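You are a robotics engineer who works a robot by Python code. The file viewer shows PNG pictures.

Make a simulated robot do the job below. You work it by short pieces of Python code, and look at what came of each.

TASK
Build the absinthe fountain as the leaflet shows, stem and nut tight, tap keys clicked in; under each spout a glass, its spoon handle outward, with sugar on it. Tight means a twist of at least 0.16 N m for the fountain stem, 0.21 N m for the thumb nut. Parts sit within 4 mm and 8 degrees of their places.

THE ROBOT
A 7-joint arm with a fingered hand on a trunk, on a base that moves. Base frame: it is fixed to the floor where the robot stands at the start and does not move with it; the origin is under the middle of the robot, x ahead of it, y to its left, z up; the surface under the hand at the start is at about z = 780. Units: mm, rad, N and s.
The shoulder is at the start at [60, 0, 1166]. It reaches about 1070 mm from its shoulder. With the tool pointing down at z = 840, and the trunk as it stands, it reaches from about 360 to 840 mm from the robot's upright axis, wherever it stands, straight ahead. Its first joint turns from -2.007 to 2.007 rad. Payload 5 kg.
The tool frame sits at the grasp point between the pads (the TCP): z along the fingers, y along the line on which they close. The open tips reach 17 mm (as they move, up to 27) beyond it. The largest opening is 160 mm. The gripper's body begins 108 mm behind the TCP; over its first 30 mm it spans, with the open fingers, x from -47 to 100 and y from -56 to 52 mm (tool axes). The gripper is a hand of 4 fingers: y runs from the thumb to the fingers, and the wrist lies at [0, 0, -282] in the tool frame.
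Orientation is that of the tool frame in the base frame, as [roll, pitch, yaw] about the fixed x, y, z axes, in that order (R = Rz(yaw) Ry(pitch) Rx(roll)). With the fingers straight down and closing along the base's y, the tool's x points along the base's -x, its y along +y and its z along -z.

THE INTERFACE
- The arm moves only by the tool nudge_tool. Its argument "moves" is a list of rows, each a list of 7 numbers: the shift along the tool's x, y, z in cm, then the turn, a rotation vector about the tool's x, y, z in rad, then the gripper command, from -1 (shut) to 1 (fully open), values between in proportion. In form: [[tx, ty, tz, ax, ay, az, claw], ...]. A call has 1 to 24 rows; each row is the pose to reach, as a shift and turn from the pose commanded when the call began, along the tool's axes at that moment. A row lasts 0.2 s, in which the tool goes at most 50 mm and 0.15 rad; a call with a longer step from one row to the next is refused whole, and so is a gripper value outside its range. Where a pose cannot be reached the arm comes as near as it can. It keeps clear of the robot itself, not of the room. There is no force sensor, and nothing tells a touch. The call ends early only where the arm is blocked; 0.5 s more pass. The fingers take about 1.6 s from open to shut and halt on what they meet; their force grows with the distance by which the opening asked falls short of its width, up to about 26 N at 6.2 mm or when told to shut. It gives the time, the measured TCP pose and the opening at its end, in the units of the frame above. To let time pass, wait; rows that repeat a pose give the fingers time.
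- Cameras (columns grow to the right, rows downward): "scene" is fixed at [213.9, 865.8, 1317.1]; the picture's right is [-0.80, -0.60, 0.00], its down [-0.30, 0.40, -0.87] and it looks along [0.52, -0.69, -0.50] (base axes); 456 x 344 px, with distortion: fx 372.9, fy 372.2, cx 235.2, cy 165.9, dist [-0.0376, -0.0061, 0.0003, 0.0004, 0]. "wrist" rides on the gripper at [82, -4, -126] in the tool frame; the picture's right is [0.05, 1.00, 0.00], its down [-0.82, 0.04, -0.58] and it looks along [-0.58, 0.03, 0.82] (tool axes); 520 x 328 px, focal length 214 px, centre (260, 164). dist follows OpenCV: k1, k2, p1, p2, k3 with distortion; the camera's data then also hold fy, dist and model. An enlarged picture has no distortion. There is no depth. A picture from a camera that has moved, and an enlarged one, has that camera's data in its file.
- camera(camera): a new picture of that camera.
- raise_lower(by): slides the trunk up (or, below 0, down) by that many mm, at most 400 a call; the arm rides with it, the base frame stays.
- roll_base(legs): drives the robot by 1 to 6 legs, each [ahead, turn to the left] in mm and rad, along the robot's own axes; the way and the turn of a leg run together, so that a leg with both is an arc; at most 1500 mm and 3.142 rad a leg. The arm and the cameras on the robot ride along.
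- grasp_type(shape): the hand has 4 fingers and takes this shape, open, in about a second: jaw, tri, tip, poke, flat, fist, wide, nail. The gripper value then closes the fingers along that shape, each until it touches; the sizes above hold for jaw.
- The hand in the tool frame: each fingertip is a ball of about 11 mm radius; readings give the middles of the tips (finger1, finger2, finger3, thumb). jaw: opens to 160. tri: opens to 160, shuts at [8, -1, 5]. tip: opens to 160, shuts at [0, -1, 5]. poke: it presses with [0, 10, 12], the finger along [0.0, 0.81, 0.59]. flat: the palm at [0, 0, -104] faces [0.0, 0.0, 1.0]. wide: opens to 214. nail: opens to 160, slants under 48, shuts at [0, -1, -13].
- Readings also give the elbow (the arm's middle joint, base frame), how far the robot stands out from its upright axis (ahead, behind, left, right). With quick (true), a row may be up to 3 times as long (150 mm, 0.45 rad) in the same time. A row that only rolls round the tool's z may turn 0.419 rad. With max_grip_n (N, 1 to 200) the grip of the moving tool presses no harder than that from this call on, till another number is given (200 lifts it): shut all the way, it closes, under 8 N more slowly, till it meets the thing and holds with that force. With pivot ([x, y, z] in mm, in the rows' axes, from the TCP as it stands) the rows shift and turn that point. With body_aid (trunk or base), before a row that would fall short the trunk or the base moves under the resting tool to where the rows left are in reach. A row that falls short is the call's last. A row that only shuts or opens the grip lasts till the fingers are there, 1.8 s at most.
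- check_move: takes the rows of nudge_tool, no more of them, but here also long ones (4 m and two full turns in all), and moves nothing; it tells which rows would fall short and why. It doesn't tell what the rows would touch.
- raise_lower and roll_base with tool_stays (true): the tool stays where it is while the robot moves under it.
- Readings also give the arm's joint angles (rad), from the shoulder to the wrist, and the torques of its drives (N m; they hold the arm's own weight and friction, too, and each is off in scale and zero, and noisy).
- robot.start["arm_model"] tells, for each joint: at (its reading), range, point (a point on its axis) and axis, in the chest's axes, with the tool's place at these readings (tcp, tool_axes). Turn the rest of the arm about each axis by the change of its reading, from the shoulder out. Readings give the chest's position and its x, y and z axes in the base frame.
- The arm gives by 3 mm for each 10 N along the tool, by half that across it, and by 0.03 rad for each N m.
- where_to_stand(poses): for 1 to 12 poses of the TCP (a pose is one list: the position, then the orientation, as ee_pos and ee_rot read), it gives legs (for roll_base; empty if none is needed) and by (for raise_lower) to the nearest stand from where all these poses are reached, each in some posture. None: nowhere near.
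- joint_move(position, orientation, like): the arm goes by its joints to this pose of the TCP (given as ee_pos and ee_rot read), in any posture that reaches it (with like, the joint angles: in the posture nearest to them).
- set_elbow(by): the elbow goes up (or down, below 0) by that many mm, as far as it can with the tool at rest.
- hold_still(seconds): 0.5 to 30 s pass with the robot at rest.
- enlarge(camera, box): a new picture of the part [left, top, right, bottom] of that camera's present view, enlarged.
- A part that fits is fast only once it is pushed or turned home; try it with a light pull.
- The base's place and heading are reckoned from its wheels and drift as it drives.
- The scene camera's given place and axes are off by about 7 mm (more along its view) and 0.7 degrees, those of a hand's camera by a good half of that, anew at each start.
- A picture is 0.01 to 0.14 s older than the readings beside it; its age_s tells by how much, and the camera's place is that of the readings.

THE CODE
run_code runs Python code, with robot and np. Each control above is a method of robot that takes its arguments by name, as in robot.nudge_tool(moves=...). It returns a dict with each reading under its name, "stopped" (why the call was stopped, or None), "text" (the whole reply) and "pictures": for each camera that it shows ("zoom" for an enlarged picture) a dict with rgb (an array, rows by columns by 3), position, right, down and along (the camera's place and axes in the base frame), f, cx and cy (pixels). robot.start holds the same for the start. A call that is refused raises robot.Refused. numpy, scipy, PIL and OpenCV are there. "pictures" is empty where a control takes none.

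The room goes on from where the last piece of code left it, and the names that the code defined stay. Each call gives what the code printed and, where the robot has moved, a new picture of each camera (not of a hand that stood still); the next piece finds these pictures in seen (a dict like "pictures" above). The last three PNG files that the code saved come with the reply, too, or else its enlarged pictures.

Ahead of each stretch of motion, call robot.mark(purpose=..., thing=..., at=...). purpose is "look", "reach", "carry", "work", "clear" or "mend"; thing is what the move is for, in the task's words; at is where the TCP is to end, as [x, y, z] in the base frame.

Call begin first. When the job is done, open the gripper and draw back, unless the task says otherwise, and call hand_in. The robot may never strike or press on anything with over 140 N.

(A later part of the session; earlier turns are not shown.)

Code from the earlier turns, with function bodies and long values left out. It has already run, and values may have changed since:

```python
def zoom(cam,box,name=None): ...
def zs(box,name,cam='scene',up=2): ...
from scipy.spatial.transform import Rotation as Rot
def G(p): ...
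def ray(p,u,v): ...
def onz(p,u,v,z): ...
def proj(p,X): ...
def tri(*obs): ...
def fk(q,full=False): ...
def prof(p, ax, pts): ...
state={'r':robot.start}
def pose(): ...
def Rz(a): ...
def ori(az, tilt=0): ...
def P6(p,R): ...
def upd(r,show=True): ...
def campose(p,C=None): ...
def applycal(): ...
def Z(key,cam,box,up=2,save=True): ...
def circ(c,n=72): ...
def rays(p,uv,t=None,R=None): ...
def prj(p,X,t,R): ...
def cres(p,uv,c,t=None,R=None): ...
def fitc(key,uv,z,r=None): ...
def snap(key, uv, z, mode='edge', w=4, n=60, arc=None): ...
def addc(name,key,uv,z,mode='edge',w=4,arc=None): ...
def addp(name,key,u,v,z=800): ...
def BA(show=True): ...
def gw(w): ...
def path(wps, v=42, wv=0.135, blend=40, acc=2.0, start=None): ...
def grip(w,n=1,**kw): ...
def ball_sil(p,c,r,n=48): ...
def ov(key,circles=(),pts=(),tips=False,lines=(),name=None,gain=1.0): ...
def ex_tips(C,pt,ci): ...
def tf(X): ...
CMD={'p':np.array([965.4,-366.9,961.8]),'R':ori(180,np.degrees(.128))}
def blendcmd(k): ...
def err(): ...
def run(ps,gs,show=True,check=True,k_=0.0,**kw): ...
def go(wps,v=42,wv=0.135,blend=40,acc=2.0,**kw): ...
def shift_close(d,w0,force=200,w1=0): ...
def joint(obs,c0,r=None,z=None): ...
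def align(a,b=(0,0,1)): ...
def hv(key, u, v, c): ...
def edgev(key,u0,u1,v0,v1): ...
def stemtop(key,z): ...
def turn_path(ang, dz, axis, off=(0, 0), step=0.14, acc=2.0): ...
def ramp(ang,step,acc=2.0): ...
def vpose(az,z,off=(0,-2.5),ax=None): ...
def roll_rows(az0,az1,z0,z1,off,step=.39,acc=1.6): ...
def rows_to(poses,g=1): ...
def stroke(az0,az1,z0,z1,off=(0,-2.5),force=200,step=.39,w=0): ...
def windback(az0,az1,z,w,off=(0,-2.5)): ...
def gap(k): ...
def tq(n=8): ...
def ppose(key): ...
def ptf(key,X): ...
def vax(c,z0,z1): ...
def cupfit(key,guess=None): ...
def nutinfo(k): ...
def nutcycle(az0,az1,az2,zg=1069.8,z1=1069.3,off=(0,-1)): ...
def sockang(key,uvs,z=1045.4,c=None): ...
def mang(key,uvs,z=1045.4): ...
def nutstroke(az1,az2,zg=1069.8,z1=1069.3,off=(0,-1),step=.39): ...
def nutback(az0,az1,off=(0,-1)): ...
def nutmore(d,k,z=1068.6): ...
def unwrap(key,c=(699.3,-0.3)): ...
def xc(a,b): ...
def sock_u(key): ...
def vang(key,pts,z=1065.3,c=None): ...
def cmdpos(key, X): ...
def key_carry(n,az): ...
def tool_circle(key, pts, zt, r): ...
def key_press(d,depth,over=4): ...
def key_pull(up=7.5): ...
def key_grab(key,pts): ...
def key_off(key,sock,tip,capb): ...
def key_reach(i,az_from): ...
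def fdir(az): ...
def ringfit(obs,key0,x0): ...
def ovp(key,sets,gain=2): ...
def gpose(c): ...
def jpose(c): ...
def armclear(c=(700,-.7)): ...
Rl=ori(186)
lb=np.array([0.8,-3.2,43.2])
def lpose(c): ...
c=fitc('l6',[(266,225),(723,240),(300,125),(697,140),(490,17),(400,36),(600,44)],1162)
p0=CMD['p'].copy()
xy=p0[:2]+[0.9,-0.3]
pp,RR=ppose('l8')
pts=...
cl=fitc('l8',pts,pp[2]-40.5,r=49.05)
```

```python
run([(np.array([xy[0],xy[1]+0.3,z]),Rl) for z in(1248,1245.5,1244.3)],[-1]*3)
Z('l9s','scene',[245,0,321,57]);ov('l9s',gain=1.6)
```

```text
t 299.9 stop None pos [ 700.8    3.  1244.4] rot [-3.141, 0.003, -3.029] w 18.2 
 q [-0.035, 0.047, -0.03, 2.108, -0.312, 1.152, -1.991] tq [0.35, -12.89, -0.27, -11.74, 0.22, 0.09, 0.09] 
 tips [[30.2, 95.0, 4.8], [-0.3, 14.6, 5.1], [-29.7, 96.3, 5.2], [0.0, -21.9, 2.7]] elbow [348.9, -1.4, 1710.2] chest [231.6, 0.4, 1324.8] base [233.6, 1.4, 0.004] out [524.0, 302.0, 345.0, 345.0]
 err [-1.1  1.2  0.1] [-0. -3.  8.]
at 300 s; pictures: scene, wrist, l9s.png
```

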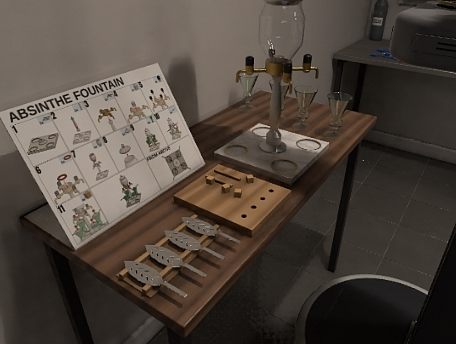

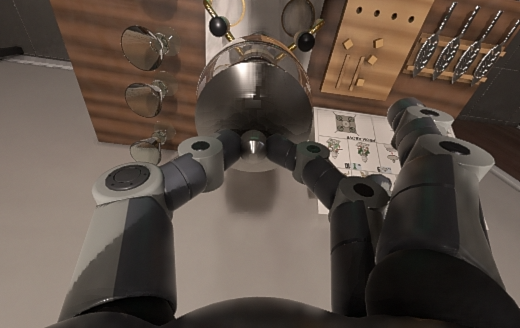

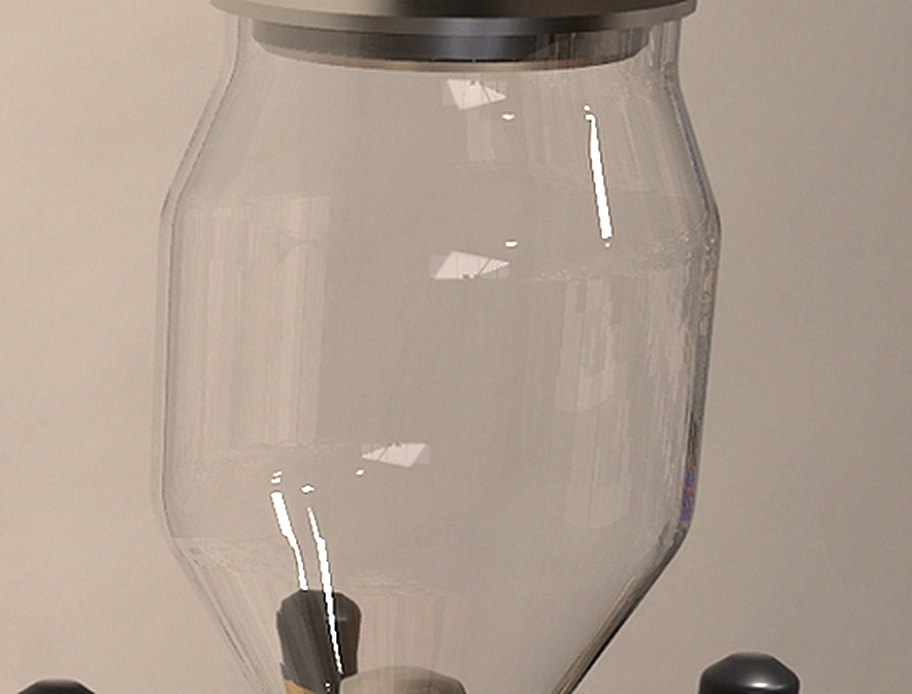

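```python
robot.mark(purpose='clear',thing='lid',at=[700,3,1290])
grip(44,max_grip_n=200)
Z('l10s','scene',[245,0,321,57]);ov('l10s',gain=1.6)
print(robot.start['arm_model'])
```

```text
t 301.4 stop None pos [ 700.9    3.  1244.7] rot [-3.141, 0.003, -3.029] w 43.6 
 q [-0.035, 0.047, -0.03, 2.108, -0.312, 1.154, -1.993] tq [-0.55, -13.17, -0.3, -11.35, 0.1, -0.01, 0.1] 
 tips [[31.0, 124.6, -15.0], [0.3, 33.3, 6.0], [-30.6, 123.2, -13.9], [0.1, -34.3, 4.2]] elbow [348.9, -1.4, 1710.2] chest [231.7, 0.4, 1324.8] base [233.6, 1.4, 0.004] out [525.0, 302.0, 345.0, 345.0]
{'at': [0.38153, 0.28065, -0.02548, 1.7839, -0.34453, 1.26798, -2.33298], 'range': [[-1.95477, 1.95477], [-0.31416, 2.70526], [-2.56563, 2.56563], [0.03491, 2.56563], [-2.86234, 2.86234], [-2.86234, 2.86234], [-3.00197, 3.00197]], 'point': [[60.0, 0.0, -99.9], [59.9, 0.0, 0.1], [89.8, -12.0, 111.6], [194.3, -55.0, 360.9], [313.2, -106.3, 336.1], [529.1, -200.1, 209.4], [529.1, -200.1, 139.4]], 'axis': [[0.0, 0.0, -1.0], [0.3723, 0.9281, 0.0], [0.2571, -0.1031, 0.9609], [0.395, 0.9187, -0.0071], [0.8077, -0.3509, -0.4738], [0.5979, 0.6263, -0.5003], [0.0, -0.0002, -1.0]], 'slides': [False, False, False, False, False, False, False], 'tcp': [529.1, -200.2, -72.3], 'tool_axes': [[-1.0, 0.0, 0.0], [0.0, 1.0, -0.0002], [0.0, -0.0002, -1.0]]}
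at 301 s; pictures: scene, wrist, l10s.png
```

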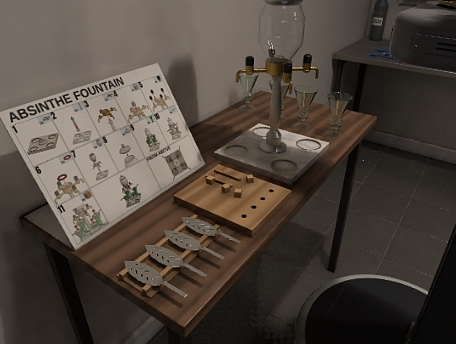

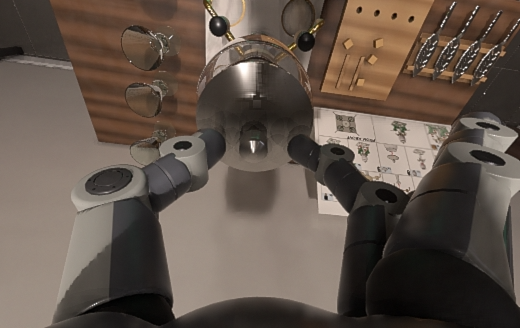

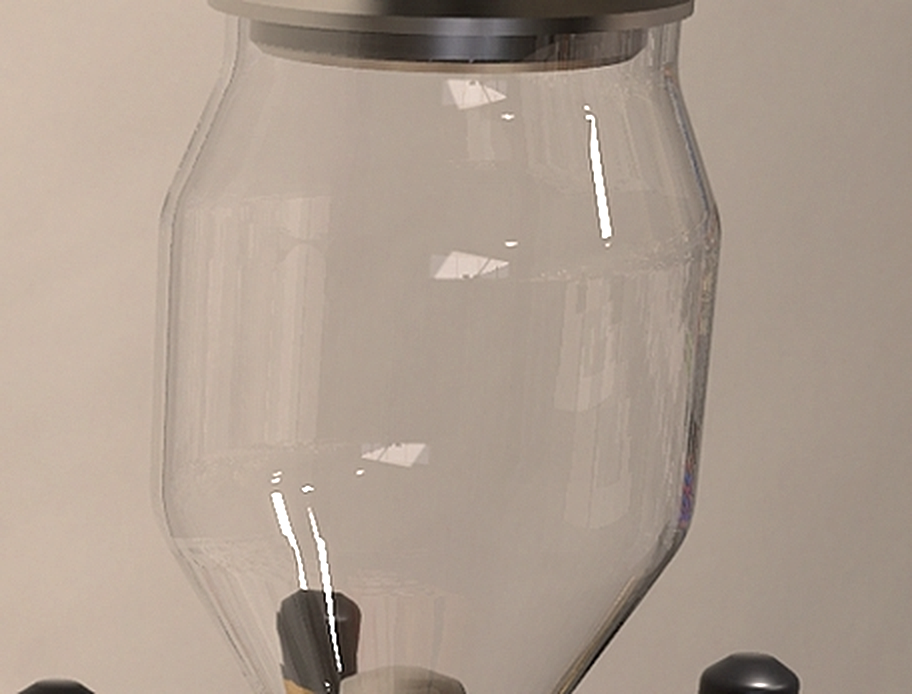

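```python
Z('gl1s','scene',[310,82,366,140]);Z('gl1w','wrist',[95,15,215,175]);ov('gl1s',gain=1.5);ov('gl1w',gain=1.7)
```

```text
at 301 s; pictures: gl1s.png, gl1w.png
```

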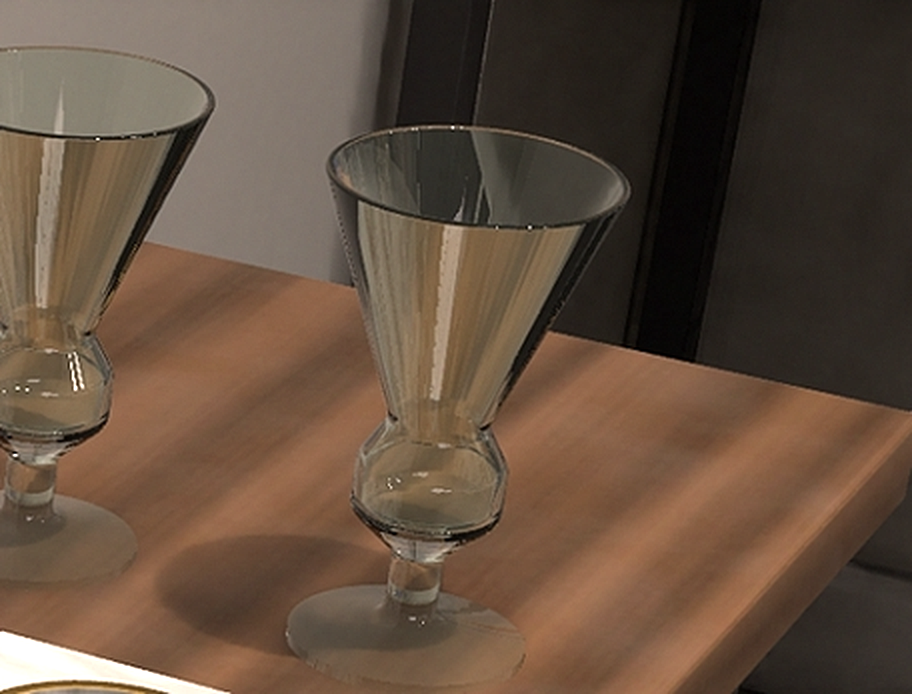

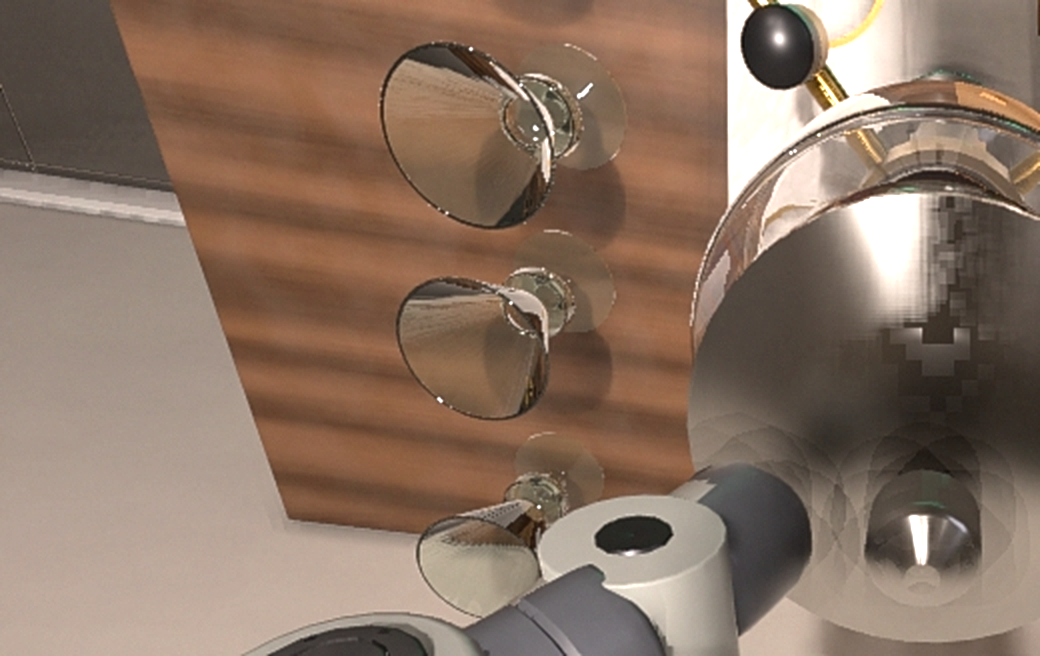

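```python
c=fitc('gl1s',[(328,166),(631,190),(470,125),(490,229),(380,207),(590,222),(390,130),(570,143)],914);print('g1 rim',c)
cf=fitc('gl1s',[(286,633),(526,650),(400,686),(320,672),(490,682)],779.5);print('g1 foot',cf)
print(prof('gl1s',c[:2],[(328,166),(631,190),(386,415),(493,427),(357,455),(508,468),(351,500),(503,512),(392,550),(443,560),(388,598),(438,603),(286,633),(526,650)]))
for u in ([(381,110),(440,41),(554,165),(500,228),(420,192),(510,72)],[(397,330),(450,277),(550,365),(500,419),(440,401),(520,300)],[(417,552),(460,516),(480,613),(435,585),(510,530)]):
    print(fitc('gl1w',u,914))
```

```text
g1 rim [ 600.166 -222.013  914.      38.563]
g1 foot [ 602.43  -225.803  779.5     32.48 ]
[(38.3, 913.1), (-38.1, 914.8), (14.4, 845.5), (-13.5, 845.6), (20.5, 833.3), (-19.0, 834.5), (20.3, 820.1), (-19.6, 821.7), (7.7, 806.8), (-6.1, 805.6), (6.8, 792.5), (-6.5, 792.8), (32.6, 778.7), (-31.4, 782.5)]
[ 715.213 -217.829  914.      37.905]
[ 817.344 -229.577  914.      38.344]
[ 956.447 -245.478  914.      36.369]
at 301 s; pictures: none, as the robot has not moved
```

```python
QR=np.array(robot.start['arm_model']['range'])
RING={'FR':np.array([624.9,-80.4]),'FL':np.array([620.1,75.3]),'BL':np.array([775.8,80.1]),'BR':np.array([780.6,-75.9])}
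GPROF=np.array([(0,0),(32,0),(32,2),(7,8),(6.6,27),(20,41),(20,55),(14,66.5),(38.2,135),(0,135)],float)
FPROF=np.array([(0,799),(32,799),(32,805),(18,812),(16.5,1000),(22,1024),(35.2,1024),(35.2,1058),(58,1108),(58,1162),(47,1190),(49,1205),(10,1222),(10,1252),(0,1252)],float)
def segd(X,a,b):
    t=np.clip((X-a)@(b-a)/((b-a)@(b-a)),0,1);return np.linalg.norm(X-a-t[:,None]*(b-a),axis=1)
def revd(X,c,PR,z0=0):
    Q=np.c_[np.linalg.norm(X[:,:2]-c,axis=1),X[:,2]-z0]
    d=np.min([segd(Q,a,b) for a,b in zip(PR,PR[1:])],0)
    ins=(Q[:,1]>PR[0,1])&(Q[:,1]<PR[-1,1])&(Q[:,0]<np.interp(Q[:,1],PR[1:-1,1],PR[1:-1,0]));return np.where(ins,-d,d)
def boxd(X,lo,hi):
    q=np.maximum(np.array(lo)-X,X-np.array(hi));return np.linalg.norm(np.maximum(q,0),axis=1)+np.minimum(q.max(1),0)
WORLD={'glass':{'g1':(600.5,-223,779),'g2':(716.5,-220,779),'g3':(819,-232,779),'g4':(961,-248,779)},'spoon':{}}
def udir(k): u=RING[k]-np.array([700.3,-.2]);return np.r_[u/np.linalg.norm(u),0]
def obst(X,skip=()):
    D={'fountain':revd(X,np.array([700.3,-.7]),FPROF),'wall':1025-X[:,0],'table':boxd(X,[525,-465,740],[1035,600,779]),'plate':boxd(X,[571,-129,779],[829,129,799]),'tray':boxd(X,[545,171,779],[763,358,818]),'rack':boxd(X,[535,375,779],[692,595,808])}
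    a=np.array([808,0,779.]);n=np.array([-271,0,222.]);n/=np.linalg.norm(n);t=np.array([n[2],0,-n[0]])
    D['leaflet']=boxd(np.c_[(X-a)@t,X[:,1],(X-a)@n],[0,168,-60],[352,600,2])
    for k in RING:
        u=udir(k);o=np.array([700.2,-.7,0]);f=lambda r,z:o+u*r+[0,0,z]
        D['tap'+k]=np.min([segd(X,f(30,1033),f(106,1033))-5,segd(X,f(111,1030),f(111,1002))-5.5,segd(X,f(78.3,1028),f(78.3,1060))-11.5],0)
    for k,v in WORLD['glass'].items(): D[k]=revd(X,np.array(v[:2]),GPROF,v[2])
    for k,(a,b) in WORLD['spoon'].items(): D['sp'+k]=segd(X,np.array(a),np.array(b))-5
    return {k:v for k,v in D.items() if k not in skip}
def handsph(w,pk=None):
    s=np.clip((w-18)/142,0,1);S=[]
    for sg,o in((-1,13),(1,11)):
        C=np.array([[0,sg*(w/2+o),5],[0,sg*(45+47*s),-15-10*s],[0,sg*(62+23*s),-55],[0,sg*42,-108]]);rr=[12.5,17,19,17]
        for i in range(3):
            for t in np.linspace(0,1,4)[:-1]: S.append([*(C[i]+t*(C[i+1]-C[i])),rr[i] if t==0 else 13])
    for x in(30,-30):
        for tip,kn,md in(([x,125,-14],[x,108,-40],[x,85,-68]),([x,95,5],[x,92,-25],[x,78,-62])):
            C=np.array([tip,kn,md,[x,42,-108]],float)
            for i in range(3):
                for t in np.linspace(0,1,3)[:-1]: S.append([*(C[i]+t*(C[i+1]-C[i])),13 if i==0 and t==0 else 16])
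    S+=[[x,y,-135,30] for x in(-20,20) for y in(-27,25)]+[[0,0,-165,52],[0,0,-215,42],[0,0,-282,64],[85,-4,-128,22],[62,-4,-150,14]]
    return np.array(S,float)
def ikstep(q,p,R,ch,it=6):
    for _ in range(it):
        pp,RR,pts,axs=fk(q,True);e=np.r_[np.array(p)-ch-pp,300*Rot.from_matrix(R@RR.T).as_rotvec()]
        J=np.r_[np.cross(axs,pp-pts).T,300*axs.T]
        q=np.clip(q+J.T@np.linalg.solve(J@J.T+25*np.eye(6),e),QR[:,0],QR[:,1])
    pp,RR=fk(q);return q,np.linalg.norm(np.array(p)-ch-pp)+300*Rot.from_matrix(R@RR.T).magnitude()
def sim(ps,gs,q,ch,held=None,skip=(),show=True,thr=25):
    q=np.array(q,float);ch=np.array(ch,float);best={};Q=[];emax=0
    prev=None
    for i,((p,R),g) in enumerate(zip(ps,gs)):
        sub=[(p,R)] if prev is None else [(prev[0]+(p-prev[0])*t,prev[1]@Rot.from_rotvec(Rot.from_matrix(prev[1].T@R).as_rotvec()*t).as_matrix()) for t in(1/3,2/3,1)]
        prev=(p,R)
        for p_,R_ in sub:
            q,e=ikstep(q,p_,R_,ch);emax=max(emax,e)
            _,_,pts,_=fk(q,True);el=pts[3]+ch;w=p_-282*R_[:,2];sh=pts[1]+ch
            H=handsph(max((g+1)*80,0) if held is None or 'w' not in held else held['w']);X=H[:,:3]@R_.T+p_;rad=H[:,3];lab=['hand']*len(X)
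            A=[el+(w-el)*t for t in np.linspace(0,1,12)]+[sh+(el-sh)*t for t in np.linspace(0,1,8)];X=np.r_[X,A];rad=np.r_[rad,np.linspace(65,45,12),[68]*8];lab+=['arm']*20
            if held is not None: X=np.r_[X,held['S'][:,:3]@R_.T+p_];rad=np.r_[rad,held['S'][:,3]];lab+=['held']*len(held['S'])
            lab=np.array(lab)
            for k,d in obst(X,skip).items():
                d=d-rad
                for L in set(lab):
                    m=d[lab==L].min()
                    if m<best.get((k,L),(1e9,))[0]: best[(k,L)]=(round(float(m)),i)
        Q.append(q.copy())
    Q=np.array(Q)
    if show: print('rows',len(ps),'ikerr',round(emax,1),'limit margin',np.minimum(Q-QR[:,0],QR[:,1]-Q).min(0).round(2),'min|j6|',np.abs(Q[:,5]).min().round(2),'maxdq',np.abs(np.diff(Q,axis=0)).max().round(2) if len(Q)>1 else 0,'\n  qend',Q[-1].round(2),'elbow',el.round(),'\n  near',{f'{k[0]}/{k[1]}':v for k,v in sorted(best.items(),key=lambda x:x[1]) if v[0]<thr})
    return Q[-1]
qn=np.array(state['r']['joint angles']);chn=np.array(state['r']['chest position'])
print(fk(qn)[0]+chn,pose()[0],fk(qn,True)[2][3]+chn,state['r']['elbow'])
# leaflet: spoon and cube places seen from above
import cv2
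Hm=cv2.getPerspectiveTransform(np.float32([(314,138),(696,97),(701,512),(285,548)]),np.float32([(-125,-125),(125,-125),(125,125),(-125,125)]))
for n,uv in dict(end=[(279,100),(736,51),(746,557),(236,601)],neck=[(334,154),(676,117),(680,486),(309,521)],cube=[(385,204),(622,179),(620,434),(369,456)],key=[(415,234),(587,216),(584,398),(405,414)],c=[(498,314)]).items():
    X=cv2.perspectiveTransform(np.float32([uv]),Hm)[0];print(n,X.round(1).tolist(),np.linalg.norm(X,axis=1).round(1))
```

```text
[ 699.831    2.888 1243.953] [ 700.9    3.  1244.7] [ 349.343    1.196 1709.518] [348.9, -1.4, 1710.2]
end [[-150.60000610351562, -153.1999969482422], [151.1999969482422, -152.60000610351562], [150.8000030517578, 151.6999969482422], [-152.6999969482422, 152.3000030517578]] [214.9 214.8 213.9 215.7]
neck [[-110.9000015258789, -112.9000015258789], [112.0999984741211, -113.30000305175781], [112.80000305175781, 109.5], [-111.30000305175781, 110.9000015258789]] [158.2 159.4 157.2 157.1]
cube [[-75.0999984741211, -76.69999694824219], [77.5, -77.0], [76.9000015258789, 77.0999984741211], [-76.5, 76.5999984741211]] [107.4 109.3 108.9 108.3]
key [[-54.599998474121094, -55.5], [55.400001525878906, -55.79999923706055], [54.900001525878906, 54.29999923706055], [-55.400001525878906, 54.0]] [77.9 78.7 77.2 77.4]
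c [[0.5, -0.6000000238418579]] [0.8]
at 301 s; pictures: none, as the robot has not moved
```

```python
PIN=np.array([0,-1.5,5.0]);WH=67.3
def gp(xy,zf,az,tl,back=0):
    R=ori(az,tl);return np.array([xy[0],xy[1],zf+WH])-R@(PIN+[0,0,back]),R
def heldglass(tl):
    R=ori(0,tl);S=[]
    for h,r,rr in((2,30,2),(48,0,20),(100,20,6),(133,36,2.5)):
        for a in (np.linspace(0,2*np.pi,13)[:-1] if r else [0]): S.append([*(R.T@np.array([r*np.cos(a),r*np.sin(a),h-WH])+PIN),rr])
    return {'S':np.array(S),'w':24}
def plan(wps,start,g0,**kw):
    gs0=state['g'];state['g']=g0
    try: return path(wps,start=start,**kw)
    finally: state['g']=gs0
import copy
def simall(dx,TL=42,TR=-60):
    W0=copy.deepcopy(WORLD)
    ch=chn+[dx,0,0];q=qn.copy();cur=(np.array([701+dx,3,1280.]),ori(186));g=gw(44)
    def leg(name,wps,held=None,skip=(),**kw):
        nonlocal q,cur,g
        ps,gs=plan(wps,cur,g,**kw);print(name,end=': ');q=sim(ps,gs,q,ch,held,skip,thr=20);cur=ps[-1];g=gs[-1]
    q,_=ikstep(q,*cur,ch,30)
    G_=WORLD['glass']
    leg('to g1',[([540,-170,1130],ori(182,20),60),(*gp(G_['g1'],779,180,TL,80),62),(*gp(G_['g1'],779,180,TL),50)])
    a=G_.pop('g1')
    leg('g1 BL',[(*gp(a,818,180,TL),None),(*gp([600,-90],818,180,TL),None),(*gp([605,60],818,155,TL),None),(*gp([700,120],818,110,TL),None),(*gp(RING['BL'],812,95,TL),None),(*gp(RING['BL'],797,95,TL),None)],heldglass(TL),('plate','table'))
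    G_['BL']=(*RING['BL'],796);g=gw(56)
    leg('to g2',[(*gp(RING['BL']+[-5,60],805,97,TL),None),(*gp([660,150],825,125,TL),None),(*gp([585,40],825,165,TL),None),(*gp([590,-150],825,180,TL),None),(*gp(G_['g2'],779,180,TL,70),62),(*gp(G_['g2'],779,180,TL),50)])
    a=G_.pop('g2')
    leg('g2 FL',[(*gp(a,818,180,TL),None),(*gp([610,-130],818,180,TL),None),(*gp([600,20],818,160,TL),None),(*gp(RING['FL'],812,140,TL),None),(*gp(RING['FL'],797,140,TL),None)],heldglass(TL),('plate','table'))
    G_['FL']=(*RING['FL'],796);g=gw(56)
    leg('to g3',[(*gp(RING['FL']+[-60,50],810,140,TL),None),([480,60,990],ori(125,15),None),([500,-180,990],ori(70,-20),None),(*gp(G_['g3'],779,25,TR,90),62),(*gp(G_['g3'],779,25,TR),50)])
    a=G_.pop('g3')
    leg('g3 BR',[(*gp(a,815,28,TR),None),(*gp(RING['BR'],812,55,TR),None),(*gp(RING['BR'],797,55,TR),None)],heldglass(TR),('plate','table'))
    G_['BR']=(*RING['BR'],796);g=gw(56)
    leg('to g4',[(*gp(RING['BR']+[-45,-75],805,55,TR),None),(*gp([780,-240],805,30,TR),None),(*gp(G_['g4'],779,18,TR,70),62),(*gp(G_['g4'],779,18,TR),50)])
    a=G_.pop('g4')
    leg('g4 FR',[(*gp(a,815,18,TR),None),(*gp([720,-205],815,35,TR),None),(*gp(RING['FR'],812,45,TR),None),(*gp(RING['FR'],797,45,TR),None)],heldglass(TR),('plate','table'))
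    WORLD.update(W0);return q,cur
import time;t0=time.time();qq,cc_=simall(-110);print(time.time()-t0)
```

```text
to g1: rows 15 ikerr 86.9 limit margin [0.16 0.28 1.63 0.   2.04 1.63 0.  ] min|j6| 0.01 maxdq 1.05 
  qend [ 1.68  1.5   0.73  2.23  0.15 -0.62 -3.  ] elbow [ 167. -388. 1324.] 
  near {'g1/hand': (6, 13), 'plate/hand': (14, 14)}
g1 BL: rows 18 ikerr 1604.1 limit margin [0.28 0.   0.   0.   0.   0.   0.  ] min|j6| 0.62 maxdq 4.64 
  qend [-0.51  1.33 -0.12  1.22  2.8  -1.19 -1.95] elbow [ 520.  185. 1378.] 
  near {'leaflet/hand': (8, 15)}
to g2: rows 21 ikerr 0.0 limit margin [0.82 1.23 1.76 0.03 0.03 1.21 1.05] min|j6| 0.37 maxdq 0.45 
  qend [-0.23  1.47 -0.79  2.01 -0.11 -1.41 -0.3 ] elbow [ 565.   63. 1334.] 
  near {'leaflet/hand': (-18, 2), 'g2/hand': (6, 19), 'BL/hand': (12, 0), 'plate/hand': (14, 20)}
g2 FL: rows 13 ikerr 0.0 limit margin [0.79 1.25 1.75 0.08 1.71 1.29 2.12] min|j6| 0.33 maxdq 0.23 
  qend [-1.17  1.22 -0.52  2.18  1.15 -0.33 -0.88] elbow [ 348.  337. 1425.] 
  near {'tapFR/hand': (14, 3), 'tray/hand': (14, 12)}
to g3: rows 26 ikerr 39.9 limit margin [0.54 0.76 1.99 0.   1.39 1.85 1.4 ] min|j6| 0.02 maxdq 0.32 
  qend [ 0.82  1.4   0.17  1.47  1.47  0.95 -1.55] elbow [ 450. -280. 1353.] 
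  near {'tapFR/hand': (-11, 10), 'tapFL/hand': (-3, 7), 'g3/hand': (8, 25), 'FL/hand': (12, 0), 'tray/hand': (15, 0)}
g3 BR: rows 7 ikerr 0.0 limit margin [1.13 1.33 2.4  1.03 1.42 1.77 1.47] min|j6| 0.96 maxdq 0.1 
  qend [ 0.68  1.36  0.16  1.5   1.02  1.09 -1.5 ] elbow [ 486. -237. 1369.] 
  near {}
to g4: rows 12 ikerr 0.0 limit margin [1.1  1.16 2.4  1.   1.3  1.68 1.48] min|j6| 0.78 maxdq 0.13 
  qend [ 0.63  1.54  0.16  1.03  1.54  0.78 -1.17] elbow [ 499. -223. 1296.] 
  near {'wall/hand': (7, 11), 'g4/hand': (8, 11), 'BR/hand': (11, 0)}
g4 FR: rows 13 ikerr 0.0 limit margin [0.99 1.19 2.39 0.55 1.32 1.8  1.01] min|j6| 0.78 maxdq 0.13 
  qend [ 0.96  1.28  0.18  2.    1.27  1.02 -1.99] elbow [ 406. -309. 1397.] 
  near {'wall/hand': (7, 0)}
6.221117734909058
at 301 s; pictures: none, as the robot has not moved
```

```python
def simall(dx,T=-60,dz=0):
    W0=copy.deepcopy(WORLD)
    ch=chn+[dx,0,dz];q=qn.copy();cur=(np.array([701+dx,3,1280.+dz]),ori(186));g=gw(44)
    def leg(name,wps,held=None,skip=(),**kw):
        nonlocal q,cur,g
        ps,gs=plan(wps,cur,g,**kw);print(name,end=': ');q=sim(ps,gs,q,ch,held,skip,thr=22);cur=ps[-1];g=gs[-1]
    q,_=ikstep(q,*cur,ch,30)
    G_=WORLD['glass'];H=heldglass(T)
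    leg('to g1',[([540,-170,1150],ori(105,-12),60),(*gp(G_['g1'],779,25,T,90),62),(*gp(G_['g1'],779,25,T),50)])
    a=G_.pop('g1')
    leg('g1 BL',[(*gp(a,818,22,T),None),(*gp([575,-90],818,5,T),None),(*gp([570,70],818,-30,T),None),(*gp([690,150],818,-75,T),None),(*gp(RING['BL']+[-8,25],815,-85,T),None),(*gp(RING['BL'],797,-85,T),None)],H,('plate','table'))
    G_['BL']=(*RING['BL'],796);g=gw(56)
    leg('to g2',[(*gp(RING['BL']+[-8,75],810,-85,T),None),(*gp([660,165],825,-65,T),None),(*gp([560,60],825,-20,T),None),(*gp([570,-150],825,10,T),None),(*gp(G_['g2'],779,20,T,80),62),(*gp(G_['g2'],779,20,T),50)])
    a=G_.pop('g2')
    leg('g2 FL',[(*gp(a,818,20,T),None),(*gp([590,-130],818,10,T),None),(*gp([570,20],818,-20,T),None),(*gp(RING['FL']+[-15,10],815,-40,T),None),(*gp(RING['FL'],797,-40,T),None)],H,('plate','table'))
    G_['FL']=(*RING['FL'],796);g=gw(56)
    leg('to g3',[(*gp(RING['FL']+[-62,52],812,-40,T),None),(*gp([530,0],825,-10,T),None),(*gp([590,-190],825,15,T),None),(*gp(G_['g3'],779,20,T,90),62),(*gp(G_['g3'],779,20,T),50)])
    a=G_.pop('g3')
    leg('g3 BR',[(*gp(a,815,24,T),None),(*gp(RING['BR']+[-5,-20],815,55,T),None),(*gp(RING['BR'],797,55,T),None)],H,('plate','table'))
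    G_['BR']=(*RING['BR'],796);g=gw(56)
    leg('to g4',[(*gp(RING['BR']+[-45,-70],805,55,T),None),(*gp([780,-240],805,25,T),None),(*gp(G_['g4'],779,8,T,70),62),(*gp(G_['g4'],779,8,T),50)])
    a=G_.pop('g4')
    leg('g4 FR',[(*gp(a,815,8,T),None),(*gp([720,-205],815,30,T),None),(*gp(RING['FR']+[-5,-20],815,45,T),None),(*gp(RING['FR'],797,45,T),None)],H,('plate','table'))
    WORLD.update(W0);return q,cur
qq,cc_=simall(-120)
```

```text
to g1: rows 26 ikerr 0.0 limit margin [0.85 0.33 2.24 0.42 1.47 1.59 0.98] min|j6| 1.02 maxdq 0.14 
  qend [ 1.03  1.31  0.01  1.92  1.39  1.23 -2.02] elbow [ 370. -329. 1385.] 
  near {'fountain/hand': (-5, 7), 'g1/hand': (8, 25)}
g1 BL: rows 19 ikerr 141.9 limit margin [0.92 0.81 1.34 0.11 0.   0.09 0.  ] min|j6| 1.23 maxdq 0.41 
  qend [-0.03  1.89  1.23  0.92  2.86  2.59 -3.  ] elbow [ 533.   48. 1190.] 
  near {'tray/held': (1, 14)}
to g2: rows 22 ikerr 146.7 limit margin [1.43 0.81 1.32 0.08 0.   0.09 0.  ] min|j6| 1.58 maxdq 0.3 
  qend [ 0.43  1.38 -0.35  1.78  1.74  1.58 -1.82] elbow [ 518. -173. 1360.] 
  near {'g2/hand': (8, 21), 'BL/hand': (11, 0)}
g2 FL: rows 14 ikerr 0.9 limit margin [1.51 1.04 1.81 0.11 0.   0.34 0.15] min|j6| 1.58 maxdq 0.18 
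  qend [ 0.18  1.66  0.75  2.06  2.86  2.5  -2.85] elbow [ 553.  -43. 1261.] 
  near {}
to g3: rows 18 ikerr 0.4 limit margin [1.67 1.04 1.8  0.05 0.   0.2  0.15] min|j6| 1.59 maxdq 0.21 
  qend [ 0.17  1.53 -0.6   1.51  1.93  1.59 -1.46] elbow [ 550.  -88. 1309.] 
  near {'g3/hand': (8, 17), 'FL/hand': (12, 0)}
g3 BR: rows 8 ikerr 0.0 limit margin [1.78 1.19 1.93 1.03 0.96 1.02 1.28] min|j6| 1.61 maxdq 0.12 
  qend [ 0.09  1.49 -0.59  1.47  1.4   1.83 -1.71] elbow [ 556.  -56. 1322.] 
  near {}
to g4: rows 12 ikerr 0.0 limit margin [1.73 1.11 1.93 0.99 0.63 0.96 1.21] min|j6| 1.08 maxdq 0.16 
  qend [ 0.14  1.59 -0.56  1.14  2.23  1.08 -1.05] elbow [ 551.  -76. 1282.] 
  near {'g4/hand': (8, 11), 'BR/hand': (11, 0)}
g4 FR: rows 13 ikerr 0.0 limit margin [1.74 1.13 1.94 0.58 0.64 0.91 0.83] min|j6| 1.09 maxdq 0.15 
  qend [ 0.19  1.41 -0.51  1.98  1.39  1.94 -2.17] elbow [ 549.  -90. 1352.] 
  near {}
at 301 s; pictures: none, as the robot has not moved
```

```python
def simall(dx,T=-60,dz=0,qs=[0.8,1.3,0,1.9,-0.9,-1.2,1.2]):
    W0=copy.deepcopy(WORLD);G_=WORLD['glass'];H=heldglass(T)
    ch=chn+[dx,0,dz];q=np.array(qs);cur=gp(G_['g1'],779,20,T,110);g=gw(62)
    def leg(name,wps,held=None,skip=(),**kw):
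        nonlocal q,cur,g
        ps,gs=plan(wps,cur,g,**kw);print(name,end=': ');q=sim(ps,gs,q,ch,held,skip,thr=22);cur=ps[-1];g=gs[-1]
    q,e=ikstep(q,*cur,ch,60);print(q.round(2),e,cur[0]);qst=q.copy()
    leg('to g1',[(*gp(G_['g1'],779,20,T),50)])
    a=G_.pop('g1')
    leg('g1 BL',[(*gp(a,820,18,T),None),(*gp([585,-90],822,0,T),None),(*gp([585,70],822,-35,T),None),(*gp([690,135],822,-75,T),None),(*gp(RING['BL']+[-8,20],818,-85,T),None),(*gp(RING['BL'],797,-85,T),None)],H,('plate','table'))
    G_['BL']=(*RING['BL'],796);g=gw(56)
    leg('to g2',[(*gp(RING['BL']+[-8,75],810,-85,T),None),(*gp([660,165],825,-65,T),None),(*gp([570,60],825,-20,T),None),(*gp([580,-150],825,10,T),None),(*gp(G_['g2'],779,15,T,80),62),(*gp(G_['g2'],779,15,T),50)])
    a=G_.pop('g2')
    leg('g2 FL',[(*gp(a,818,15,T),None),(*gp([590,-130],818,5,T),None),(*gp([580,20],818,-20,T),None),(*gp(RING['FL']+[-15,0],815,-40,T),None),(*gp(RING['FL'],797,-40,T),None)],H,('plate','table'))
    G_['FL']=(*RING['FL'],796);g=gw(56)
    leg('to g3',[(*gp(RING['FL']+[-62,52],812,-40,T),None),(*gp([535,0],825,-10,T),None),(*gp([590,-190],825,15,T),None),(*gp(G_['g3'],779,20,T,90),62),(*gp(G_['g3'],779,20,T),50)])
    a=G_.pop('g3')
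    leg('g3 BR',[(*gp(a,815,24,T),None),(*gp(RING['BR']+[-5,-20],815,50,T),None),(*gp(RING['BR'],797,50,T),None)],H,('plate','table'))
    G_['BR']=(*RING['BR'],796);g=gw(56)
    leg('to g4',[(*gp(RING['BR']+[-45,-70],805,50,T),None),(*gp([780,-240],805,25,T),None),(*gp(G_['g4'],779,8,T,70),62),(*gp(G_['g4'],779,8,T),50)])
    a=G_.pop('g4')
    leg('g4 FR',[(*gp(a,815,8,T),None),(*gp([720,-205],815,30,T),None),(*gp(RING['FR']+[-5,-20],815,45,T),None),(*gp(RING['FR'],797,45,T),None)],H,('plate','table'))
    WORLD.update(W0);return qst,q,cur
qst,qq,cc_=simall(-130)
```

```text
[ 1.18  1.17 -0.05  2.1  -1.13 -1.3   1.79] 6.469218001641923e-13 [ 507.426 -258.472  903.8  ]
to g1: rows 5 ikerr 0.0 limit margin [0.78 1.39 2.5  0.48 1.75 1.57 1.21] min|j6| 1.19 maxdq 0.05 
  qend [ 1.06  1.32  0.06  1.96 -0.97 -1.19  1.73] elbow [ 353. -333. 1384.] 
  near {'g1/hand': (8, 4)}
g1 BL: rows 18 ikerr 1411.5 limit margin [0.77 0.   0.   0.13 0.43 0.   1.15] min|j6| 1.19 maxdq 2.14 
  qend [-0.32  1.63  0.42  0.83  2.41 -1.95  1.63] elbow [ 521.  137. 1265.] 
  near {'tray/held': (16, 13)}
to g2: rows 22 ikerr 0.0 limit margin [1.53 0.98 1.73 0.11 0.38 0.53 0.03] min|j6| 1.72 maxdq 0.33 
  qend [-0.11  1.72 -0.83  1.82  0.31 -2.03  2.97] elbow [ 541.   12. 1241.] 
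  near {'g2/hand': (8, 21), 'BL/hand': (11, 0)}
g2 FL: rows 13 ikerr 0.0 limit margin [1.48 1.   1.72 0.14 1.19 0.64 0.02] min|j6| 1.57 maxdq 0.19 
  qend [-0.46  1.3   0.22  2.04  1.66 -1.57  2.14] elbow [ 501.  178. 1392.] 
  near {}
to g3: rows 18 ikerr 1.4 limit margin [1.36 0.95 1.63 0.06 1.11 0.41 0.  ] min|j6| 1.58 maxdq 0.18 
  qend [-0.06  1.76 -0.93  1.49  0.13 -1.8   3.  ] elbow [ 539.   -8. 1230.] 
  near {'g3/hand': (8, 17), 'FL/hand': (12, 0)}
g3 BR: rows 7 ikerr 0.7 limit margin [1.8  0.97 1.63 1.03 2.76 0.72 0.  ] min|j6| 1.82 maxdq 0.1 
  qend [-0.16  1.68 -0.9   1.52 -0.04 -2.12  2.92] elbow [ 543.   29. 1257.] 
  near {}
to g4: rows 12 ikerr 0.7 limit margin [1.82 0.92 1.6  1.01 2.79 0.64 0.  ] min|j6| 1.2 maxdq 0.18 
  qend [-0.04  1.78 -0.96  1.1  -0.03 -1.2   3.  ] elbow [ 536.  -19. 1221.] 
  near {'g4/hand': (8, 11), 'BR/hand': (11, 0)}
g4 FR: rows 13 ikerr 0.8 limit margin [1.89 0.95 1.61 0.6  2.77 0.56 0.  ] min|j6| 1.21 maxdq 0.16 
  qend [-0.06  1.57 -0.71  1.96 -0.07 -2.29  2.61] elbow [ 549.   -3. 1294.] 
  near {}
at 301 s; pictures: none, as the robot has not moved
```

```python
def ikstep(q,p,R,ch,it=6):
    for k in range(it):
        pp,RR,pts,axs=fk(q,True);e=np.r_[np.array(p)-ch-pp,300*Rot.from_matrix(R@RR.T).as_rotvec()]
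        J=np.r_[np.cross(axs,pp-pts).T,300*axs.T];Ji=J.T@np.linalg.inv(J@J.T+25*np.eye(6))
        z=np.zeros(7)
        if k<it-2:
            z[2]=-.15*q[2];m=np.minimum(q-QR[:,0],QR[:,1]-q);z-=np.sign(q-QR.mean(1))*np.clip(.4-m,0,None)*.3*np.array([1,1,1,0,1,1,1])
        q=np.clip(q+Ji@e+(np.eye(7)-Ji@J)@z,QR[:,0],QR[:,1])
    pp,RR=fk(q);return q,np.linalg.norm(np.array(p)-ch-pp)+300*Rot.from_matrix(R@RR.T).magnitude()
def simall(dx,T=-60,dz=0,qs=[0.3,1.3,0,2.0,0.3,-1.2,1.6]):
    W0=copy.deepcopy(WORLD);G_=WORLD['glass'];H=heldglass(T)
    ch=chn+[dx,0,dz];q=np.array(qs);cur=gp(G_['g1'],779,-20,T,100);g=gw(62)
    def leg(name,wps,held=None,skip=(),**kw):
        nonlocal q,cur,g
        ps,gs=plan(wps,cur,g,**kw);print(name,end=': ');q=sim(ps,gs,q,ch,held,skip,thr=22);cur=ps[-1];g=gs[-1]
    q,e=ikstep(q,*cur,ch,60);print(q.round(2),e,cur[0]);qst=q.copy()
    leg('to g1',[(*gp(G_['g1'],779,-20,T),50)])
    a=G_.pop('g1')
    leg('g1 BL',[(*gp(a,820,-24,T),None),(*gp([600,-110],822,-42,T),None),(*gp([595,60],825,-55,T),None),(*gp([690,125],825,-78,T),None),(*gp(RING['BL']+[-8,20],818,-85,T),None),(*gp(RING['BL'],797,-85,T),None)],H,('plate','table'))
    G_['BL']=(*RING['BL'],796);g=gw(56)
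    leg('to g2',[(*gp(RING['BL']+[-8,75],810,-85,T),None),(*gp([660,165],825,-70,T),None),(*gp([580,60],825,-50,T),None),(*gp([590,-150],825,-25,T),None),(*gp(G_['g2'],779,-10,T,80),62),(*gp(G_['g2'],779,-10,T),50)])
    a=G_.pop('g2')
    leg('g2 FL',[(*gp(a,818,-12,T),None),(*gp([605,-140],818,-30,T),None),(*gp([600,20],818,-42,T),None),(*gp(RING['FL']+[-10,-10],815,-43,T),None),(*gp(RING['FL'],797,-43,T),None)],H,('plate','table'))
    G_['FL']=(*RING['FL'],796);g=gw(56)
    leg('to g3',[(*gp(RING['FL']+[-62,52],812,-43,T),None),(*gp([535,0],825,-40,T),None),(*gp([600,-170],825,-20,T),None),(*gp(G_['g3'],779,10,T,90),62),(*gp(G_['g3'],779,10,T),50)])
    a=G_.pop('g3')
    leg('g3 BR',[(*gp(a,815,14,T),None),(*gp(RING['BR']+[-5,-20],815,45,T),None),(*gp(RING['BR'],797,45,T),None)],H,('plate','table'))
    G_['BR']=(*RING['BR'],796);g=gw(56)
    leg('to g4',[(*gp(RING['BR']+[-55,-60],805,45,T),None),(*gp([780,-240],805,20,T),None),(*gp(G_['g4'],779,8,T,70),62),(*gp(G_['g4'],779,8,T),50)])
    a=G_.pop('g4')
    leg('g4 FR',[(*gp(a,815,8,T),None),(*gp([720,-205],815,30,T),None),(*gp(RING['FR']+[-5,-20],815,45,T),None),(*gp(RING['FR'],797,45,T),None)],H,('plate','table'))
    WORLD.update(W0);return qst,q,cur
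qst,qq,cc_=simall(-140)
```

```text
[ 0.7   1.35  0.01  2.46  0.4  -2.07  2.05] 8.931661422959929e-10 [ 514.538 -193.309  898.8  ]
to g1: rows 5 ikerr 0.0 limit margin [1.26 1.33 2.56 0.12 2.47 0.82 0.95] min|j6| 1.78 maxdq 0.1 
  qend [ 0.57  1.37 -0.    2.21  0.36 -1.78  2.03] elbow [ 477. -209. 1363.] 
  near {'g1/hand': (8, 4)}
g1 BL: rows 15 ikerr 0.0 limit margin [1.35 1.07 2.32 0.23 0.24 0.97 0.76] min|j6| 1.39 maxdq 0.31 
  qend [-0.42  1.63  0.2   0.76  2.59 -1.83  1.5 ] elbow [ 499.  163. 1263.] 
  near {}
to g2: rows 18 ikerr 0.0 limit margin [1.18 1.02 2.27 0.19 0.23 0.91 0.42] min|j6| 1.19 maxdq 0.34 
  qend [ 0.38  1.32 -0.11  1.97  0.14 -1.44  2.06] elbow [ 507. -148. 1382.] 
  near {'g2/hand': (8, 17), 'BL/hand': (11, 0)}
g2 FL: rows 12 ikerr 0.0 limit margin [1.33 1.4  2.37 0.24 1.14 0.98 0.73] min|j6| 1.35 maxdq 0.23 
  qend [-0.62  1.27  0.08  1.99  1.73 -1.35  2.06] elbow [ 460.  225. 1402.] 
  near {}
to g3: rows 17 ikerr 0.0 limit margin [1.13 1.34 2.26 0.16 1.01 1.04 0.36] min|j6| 1.09 maxdq 0.29 
  qend [ 0.54  1.36 -0.04  1.57 -0.54 -1.09  2.07] elbow [ 482. -201. 1366.] 
  near {'g3/hand': (8, 16), 'FL/hand': (11, 0)}
g3 BR: rows 8 ikerr 0.0 limit margin [1.38 1.36 2.52 0.95 1.73 1.68 0.8 ] min|j6| 1.08 maxdq 0.12 
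  qend [ 0.51  1.33 -0.    1.56 -1.12 -1.17  2.18] elbow [ 488. -187. 1379.] 
  near {}
to g4: rows 12 ikerr 0.0 limit margin [1.26 1.17 2.54 0.94 1.69 1.63 0.7 ] min|j6| 0.74 maxdq 0.14 
  qend [ 0.47  1.53  0.    1.05 -0.78 -0.74  2.3 ] elbow [ 498. -175. 1301.] 
  near {'g4/hand': (8, 11), 'BR/hand': (11, 0)}
g4 FR: rows 13 ikerr 0.0 limit margin [1.22 1.2  2.53 0.62 1.73 1.6  0.71] min|j6| 0.74 maxdq 0.13 
  qend [ 0.71  1.27 -0.    1.94 -1.11 -1.24  1.84] elbow [ 441. -248. 1403.] 
  near {}
at 301 s; pictures: none, as the robot has not moved
```

```python
def simj(qa,qb,ch,w=44,n=30,thr=60):
    ps=[];best={}
    for t in np.linspace(0,1,n):
        q=qa+(qb-qa)*t;p,R,pts,_=fk(q,True);p=p+ch;H=handsph(w);X=H[:,:3]@R.T+p;el=pts[3]+ch;wr=p-282*R[:,2]
        X=np.r_[X,[el+(wr-el)*s for s in np.linspace(0,1,12)]];rad=np.r_[H[:,3],np.linspace(65,45,12)];ps.append(p)
        for k,d in obst(X).items():
            m=(d-rad).min()
            if m<best.get(k,(1e9,))[0]: best[k]=(round(m),round(t,2))
    ps=np.array(ps);print('dev',segd(ps,ps[0],ps[-1]).max().round(),'zmin',ps[:,2].min().round(),{k:v for k,v in best.items() if v[0]<thr});return ps
ch=chn+[-140,0,0]
qa,_=ikstep(qn,[561,3,1280],ori(186),ch,30)
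for hd,bk in((0,100),(0,140),(-10,100),(10,120)):
    pg_,Rg_=gp(WORLD['glass']['g1'],779,hd,-56,bk);pg_=pg_+[0,0,15]
    qb,e=ikstep(np.array([0.7,1.3,0,2.3,0,-1.6,1.9]),pg_,Rg_,ch,60);print(hd,bk,pg_.round(),qb.round(2),round(e,1));simj(qa,qb,ch)
_=simall(-140,-56)
```

```text
0 100 [ 513. -224.  920.] [ 0.98  1.12 -0.06  2.4  -0.45 -1.47  1.69] 0.0
dev 127.0 zmin 916.0 {'fountain': (-38, np.float64(0.17)), 'tapFR': (43, np.float64(0.28)), 'tapBR': (59, np.float64(0.34)), 'g1': (5, np.float64(0.72))}
0 140 [ 480. -224.  942.] [ 1.08  1.07 -0.07  2.47 -0.55 -1.46  1.65] 0.0
dev 135.0 zmin 931.0 {'fountain': (-34, np.float64(0.17)), 'tapFR': (45, np.float64(0.28)), 'g1': (44, np.float64(0.72))}
-10 100 [ 515. -209.  920.] [ 0.87  1.17 -0.03  2.48 -0.08 -1.68  1.77] 0.0
dev 116.0 zmin 916.0 {'fountain': (-54, np.float64(0.24)), 'tapFR': (36, np.float64(0.31)), 'tapBR': (35, np.float64(0.34)), 'g1': (-14, np.float64(0.72))}
10 120 [ 499. -242.  931.] [ 1.1   1.06 -0.07  2.31 -0.83 -1.3   1.71] 0.0
dev 154.0 zmin 926.0 {'fountain': (-24, np.float64(0.17)), 'g1': (40, np.float64(0.86))}
[ 0.67  1.26  0.    2.5   0.35 -1.9   2.  ] 4.3940153837458967e-10 [ 518.188 -194.637  905.015]
to g1: rows 5 ikerr 0.0 limit margin [1.3  1.39 2.56 0.09 2.52 0.98 1.  ] min|j6| 1.64 maxdq 0.09 
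  qend [ 0.56  1.32 -0.    2.23  0.31 -1.64  1.98] elbow [ 476. -205. 1384.] 
  near {'g1/hand': (8, 4)}
g1 BL: rows 15 ikerr 0.0 limit margin [1.36 1.14 2.36 0.21 0.25 1.12 0.82] min|j6| 1.28 maxdq 0.31 
  qend [-0.4   1.57  0.19  0.85  2.58 -1.73  1.47] elbow [ 505.  157. 1288.] 
  near {}
to g2: rows 18 ikerr 0.0 limit margin [1.2  1.1  2.31 0.17 0.24 1.03 0.52] min|j6| 1.1 maxdq 0.31 
  qend [ 0.41  1.27 -0.08  1.98  0.07 -1.31  1.98] elbow [ 500. -156. 1401.] 
  near {'g2/hand': (8, 17), 'BL/hand': (11, 0)}
g2 FL: rows 12 ikerr 0.0 limit margin [1.35 1.46 2.4  0.22 1.19 1.15 0.79] min|j6| 1.24 maxdq 0.22 
  qend [-0.61  1.22  0.06  2.02  1.67 -1.24  2.02] elbow [ 460.  218. 1419.] 
  near {}
to g3: rows 17 ikerr 0.0 limit margin [1.16 1.38 2.29 0.13 1.07 1.18 0.44] min|j6| 0.97 maxdq 0.28 
  qend [ 0.54  1.33 -0.03  1.58 -0.61 -0.97  2.06] elbow [ 481. -199. 1380.] 
  near {'g3/hand': (8, 16), 'FL/hand': (11, 0)}
g3 BR: rows 8 ikerr 0.0 limit margin [1.39 1.4  2.54 0.94 1.68 1.77 0.8 ] min|j6| 0.97 maxdq 0.12 
  qend [ 0.49  1.29  0.    1.59 -1.17 -1.08  2.18] elbow [ 489. -179. 1394.] 
  near {}
to g4: rows 12 ikerr 0.0 limit margin [1.28 1.2  2.54 0.92 1.65 1.72 0.64] min|j6| 0.65 maxdq 0.15 
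  qend [ 0.46  1.5   0.    1.05 -0.9  -0.65  2.37] elbow [ 500. -172. 1311.] 
  near {'g4/hand': (8, 11), 'BR/hand': (11, 0), 'wall/hand': (21, 11)}
g4 FR: rows 13 ikerr 0.0 limit margin [1.24 1.23 2.54 0.59 1.71 1.69 0.64] min|j6| 0.65 maxdq 0.14 
  qend [ 0.69  1.22  0.    1.97 -1.12 -1.15  1.82] elbow [ 444. -238. 1419.] 
  near {'wall/hand': (21, 0)}
at 301 s; pictures: none, as the robot has not moved
```

```python
pg_,Rg_=gp(WORLD['glass']['g1'],779,0,-56,135);pg_=pg_+[0,0,15]
qb,e=ikstep(np.array([0.7,1.3,0,2.3,0,-1.6,1.9]),pg_,Rg_,ch,60);print(pg_,qb.round(2))
for P1,az in(([520,-130,1285],150),([500,-200,1250],120),([480,-230,1200],100),([460,-240,1150],90),([470,-260,1230],90)):
    qa,e=ikstep(qn,P1,ori(az),ch,60);print(P1,az,qa.round(2),round(e,1),end=' ');simj(qa,qb,ch,thr=90)
```

```text
[ 484.435 -224.5    939.587] [ 1.07  1.07 -0.07  2.46 -0.53 -1.46  1.65]
[520, -130, 1285] 150 [ 0.34 -0.04 -0.    2.09 -0.36  1.29 -1.75] 0.0 dev 142.0 zmin 931.0 {'fountain': (72, np.float64(0.1)), 'g1': (58, np.float64(0.9))}
[500, -200, 1250] 120 [ 0.52  0.03 -0.    2.11 -0.32  1.17 -1.37] 0.0 dev 146.0 zmin 930.0 {'g1': (62, np.float64(0.93))}
[480, -230, 1200] 100 [ 0.61  0.1  -0.    2.18 -0.27  1.01 -1.06] 0.0 dev 136.0 zmin 929.0 {'g1': (63, np.float64(0.93))}
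[460, -240, 1150] 90 [ 0.66  0.16 -0.01  2.26 -0.22  0.84 -0.88] 0.0 dev 123.0 zmin 928.0 {'g1': (65, np.float64(0.93))}
[470, -260, 1230] 90 [ 0.68  0.07 -0.    2.12 -0.3   1.11 -0.99] 0.0 dev 154.0 zmin 929.0 {'g1': (64, np.float64(0.93))}
at 301 s; pictures: none, as the robot has not moved
```

```python
robot.mark(purpose='clear',thing='lid',at=[645,-140,1290])
go([([701,3,1292],ori(186),50),([645,-140,1290],ori(150),62)],v=40,blend=22)
robot.mark(purpose='reach',thing='glass',at=[505,-140,1290])
pb=pose()[0];b0=np.array(state['r']['robot x, y, heading'])
r=upd(robot.roll_base(legs=[[-140,0]]))
print(pose()[0]-pb,np.array(r['robot x, y, heading'])-b0)
```

```text
t 303.4 stop None pos [ 643.8 -141.3 1288.6] rot [3.136, 0.0, 2.621] w 60.5 
 q [0.159, -0.079, -0.215, 2.119, -0.372, 1.295, -1.784] tq [-0.61, -9.92, 0.3, -11.58, 0.05, 0.12, 0.2] 
 tips [[31.0, 124.6, -15.0], [0.0, 41.4, 5.7], [-30.3, 125.3, -15.3], [0.1, -42.8, 4.0]] elbow [299.1, -11.0, 1712.7] chest [232.0, 0.3, 1324.8] base [233.6, 1.4, 0.004] out [516.0, 302.0, 345.0, 345.0]
 err [-1.2 -1.3 -1.4] [ 5. -3.  3.]
t 305.0 stop None pos [ 504.1 -139.9 1287.8] rot [3.134, 0.0, 2.628] w 60.4 
 q [0.159, -0.077, -0.215, 2.121, -0.372, 1.293, -1.78] tq [-0.52, -10.38, 0.37, -11.81, 0.17, -0.05, 0.0] 
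 tips [[31.0, 124.6, -15.0], [0.0, 41.4, 5.7], [-30.3, 125.3, -15.3], [0.1, -42.8, 4.0]] elbow [160.3, -9.4, 1712.3] chest [92.9, -0.8, 1326.7] base [91.7, -4.9, 0.0] out [515.0, 302.0, 345.0, 345.0]
[-139.7    1.4   -0.8] [-141.9     -6.3     -0.004]
at 305 s; pictures: scene, wrist
```

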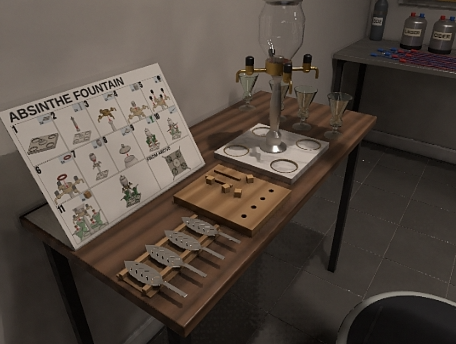

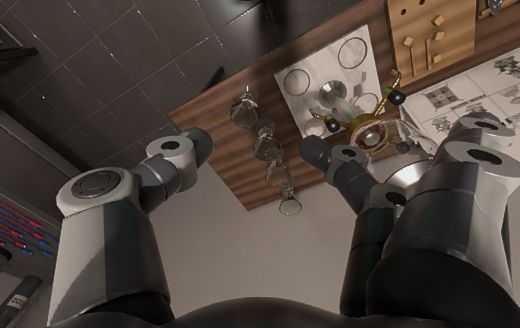

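```python
CMD['p']=CMD['p']+np.array([-139.7,0.5,0]);print(err())
Z('r1','wrist',[270,15,420,130])
for k in('FL','FR'):
    pts,c=snap('r1',[*RING[k],799,34.5],799,mode='gold',w=14);print(k,c,c[:2]-RING[k],len(pts))
ov('r1',circles=[(*RING[k],799,34.5) for k in RING],gain=1.4)
```

```text
(array([-1.2, -0.4, -2.2]), array([ 7., -4., 10.]))
FL [619.179  77.208 799.     35.549] [-0.921  1.908] 60
FR [623.884 -78.33  799.     35.477] [-1.016  2.07 ] 60
at 305 s; pictures: r1.png
```

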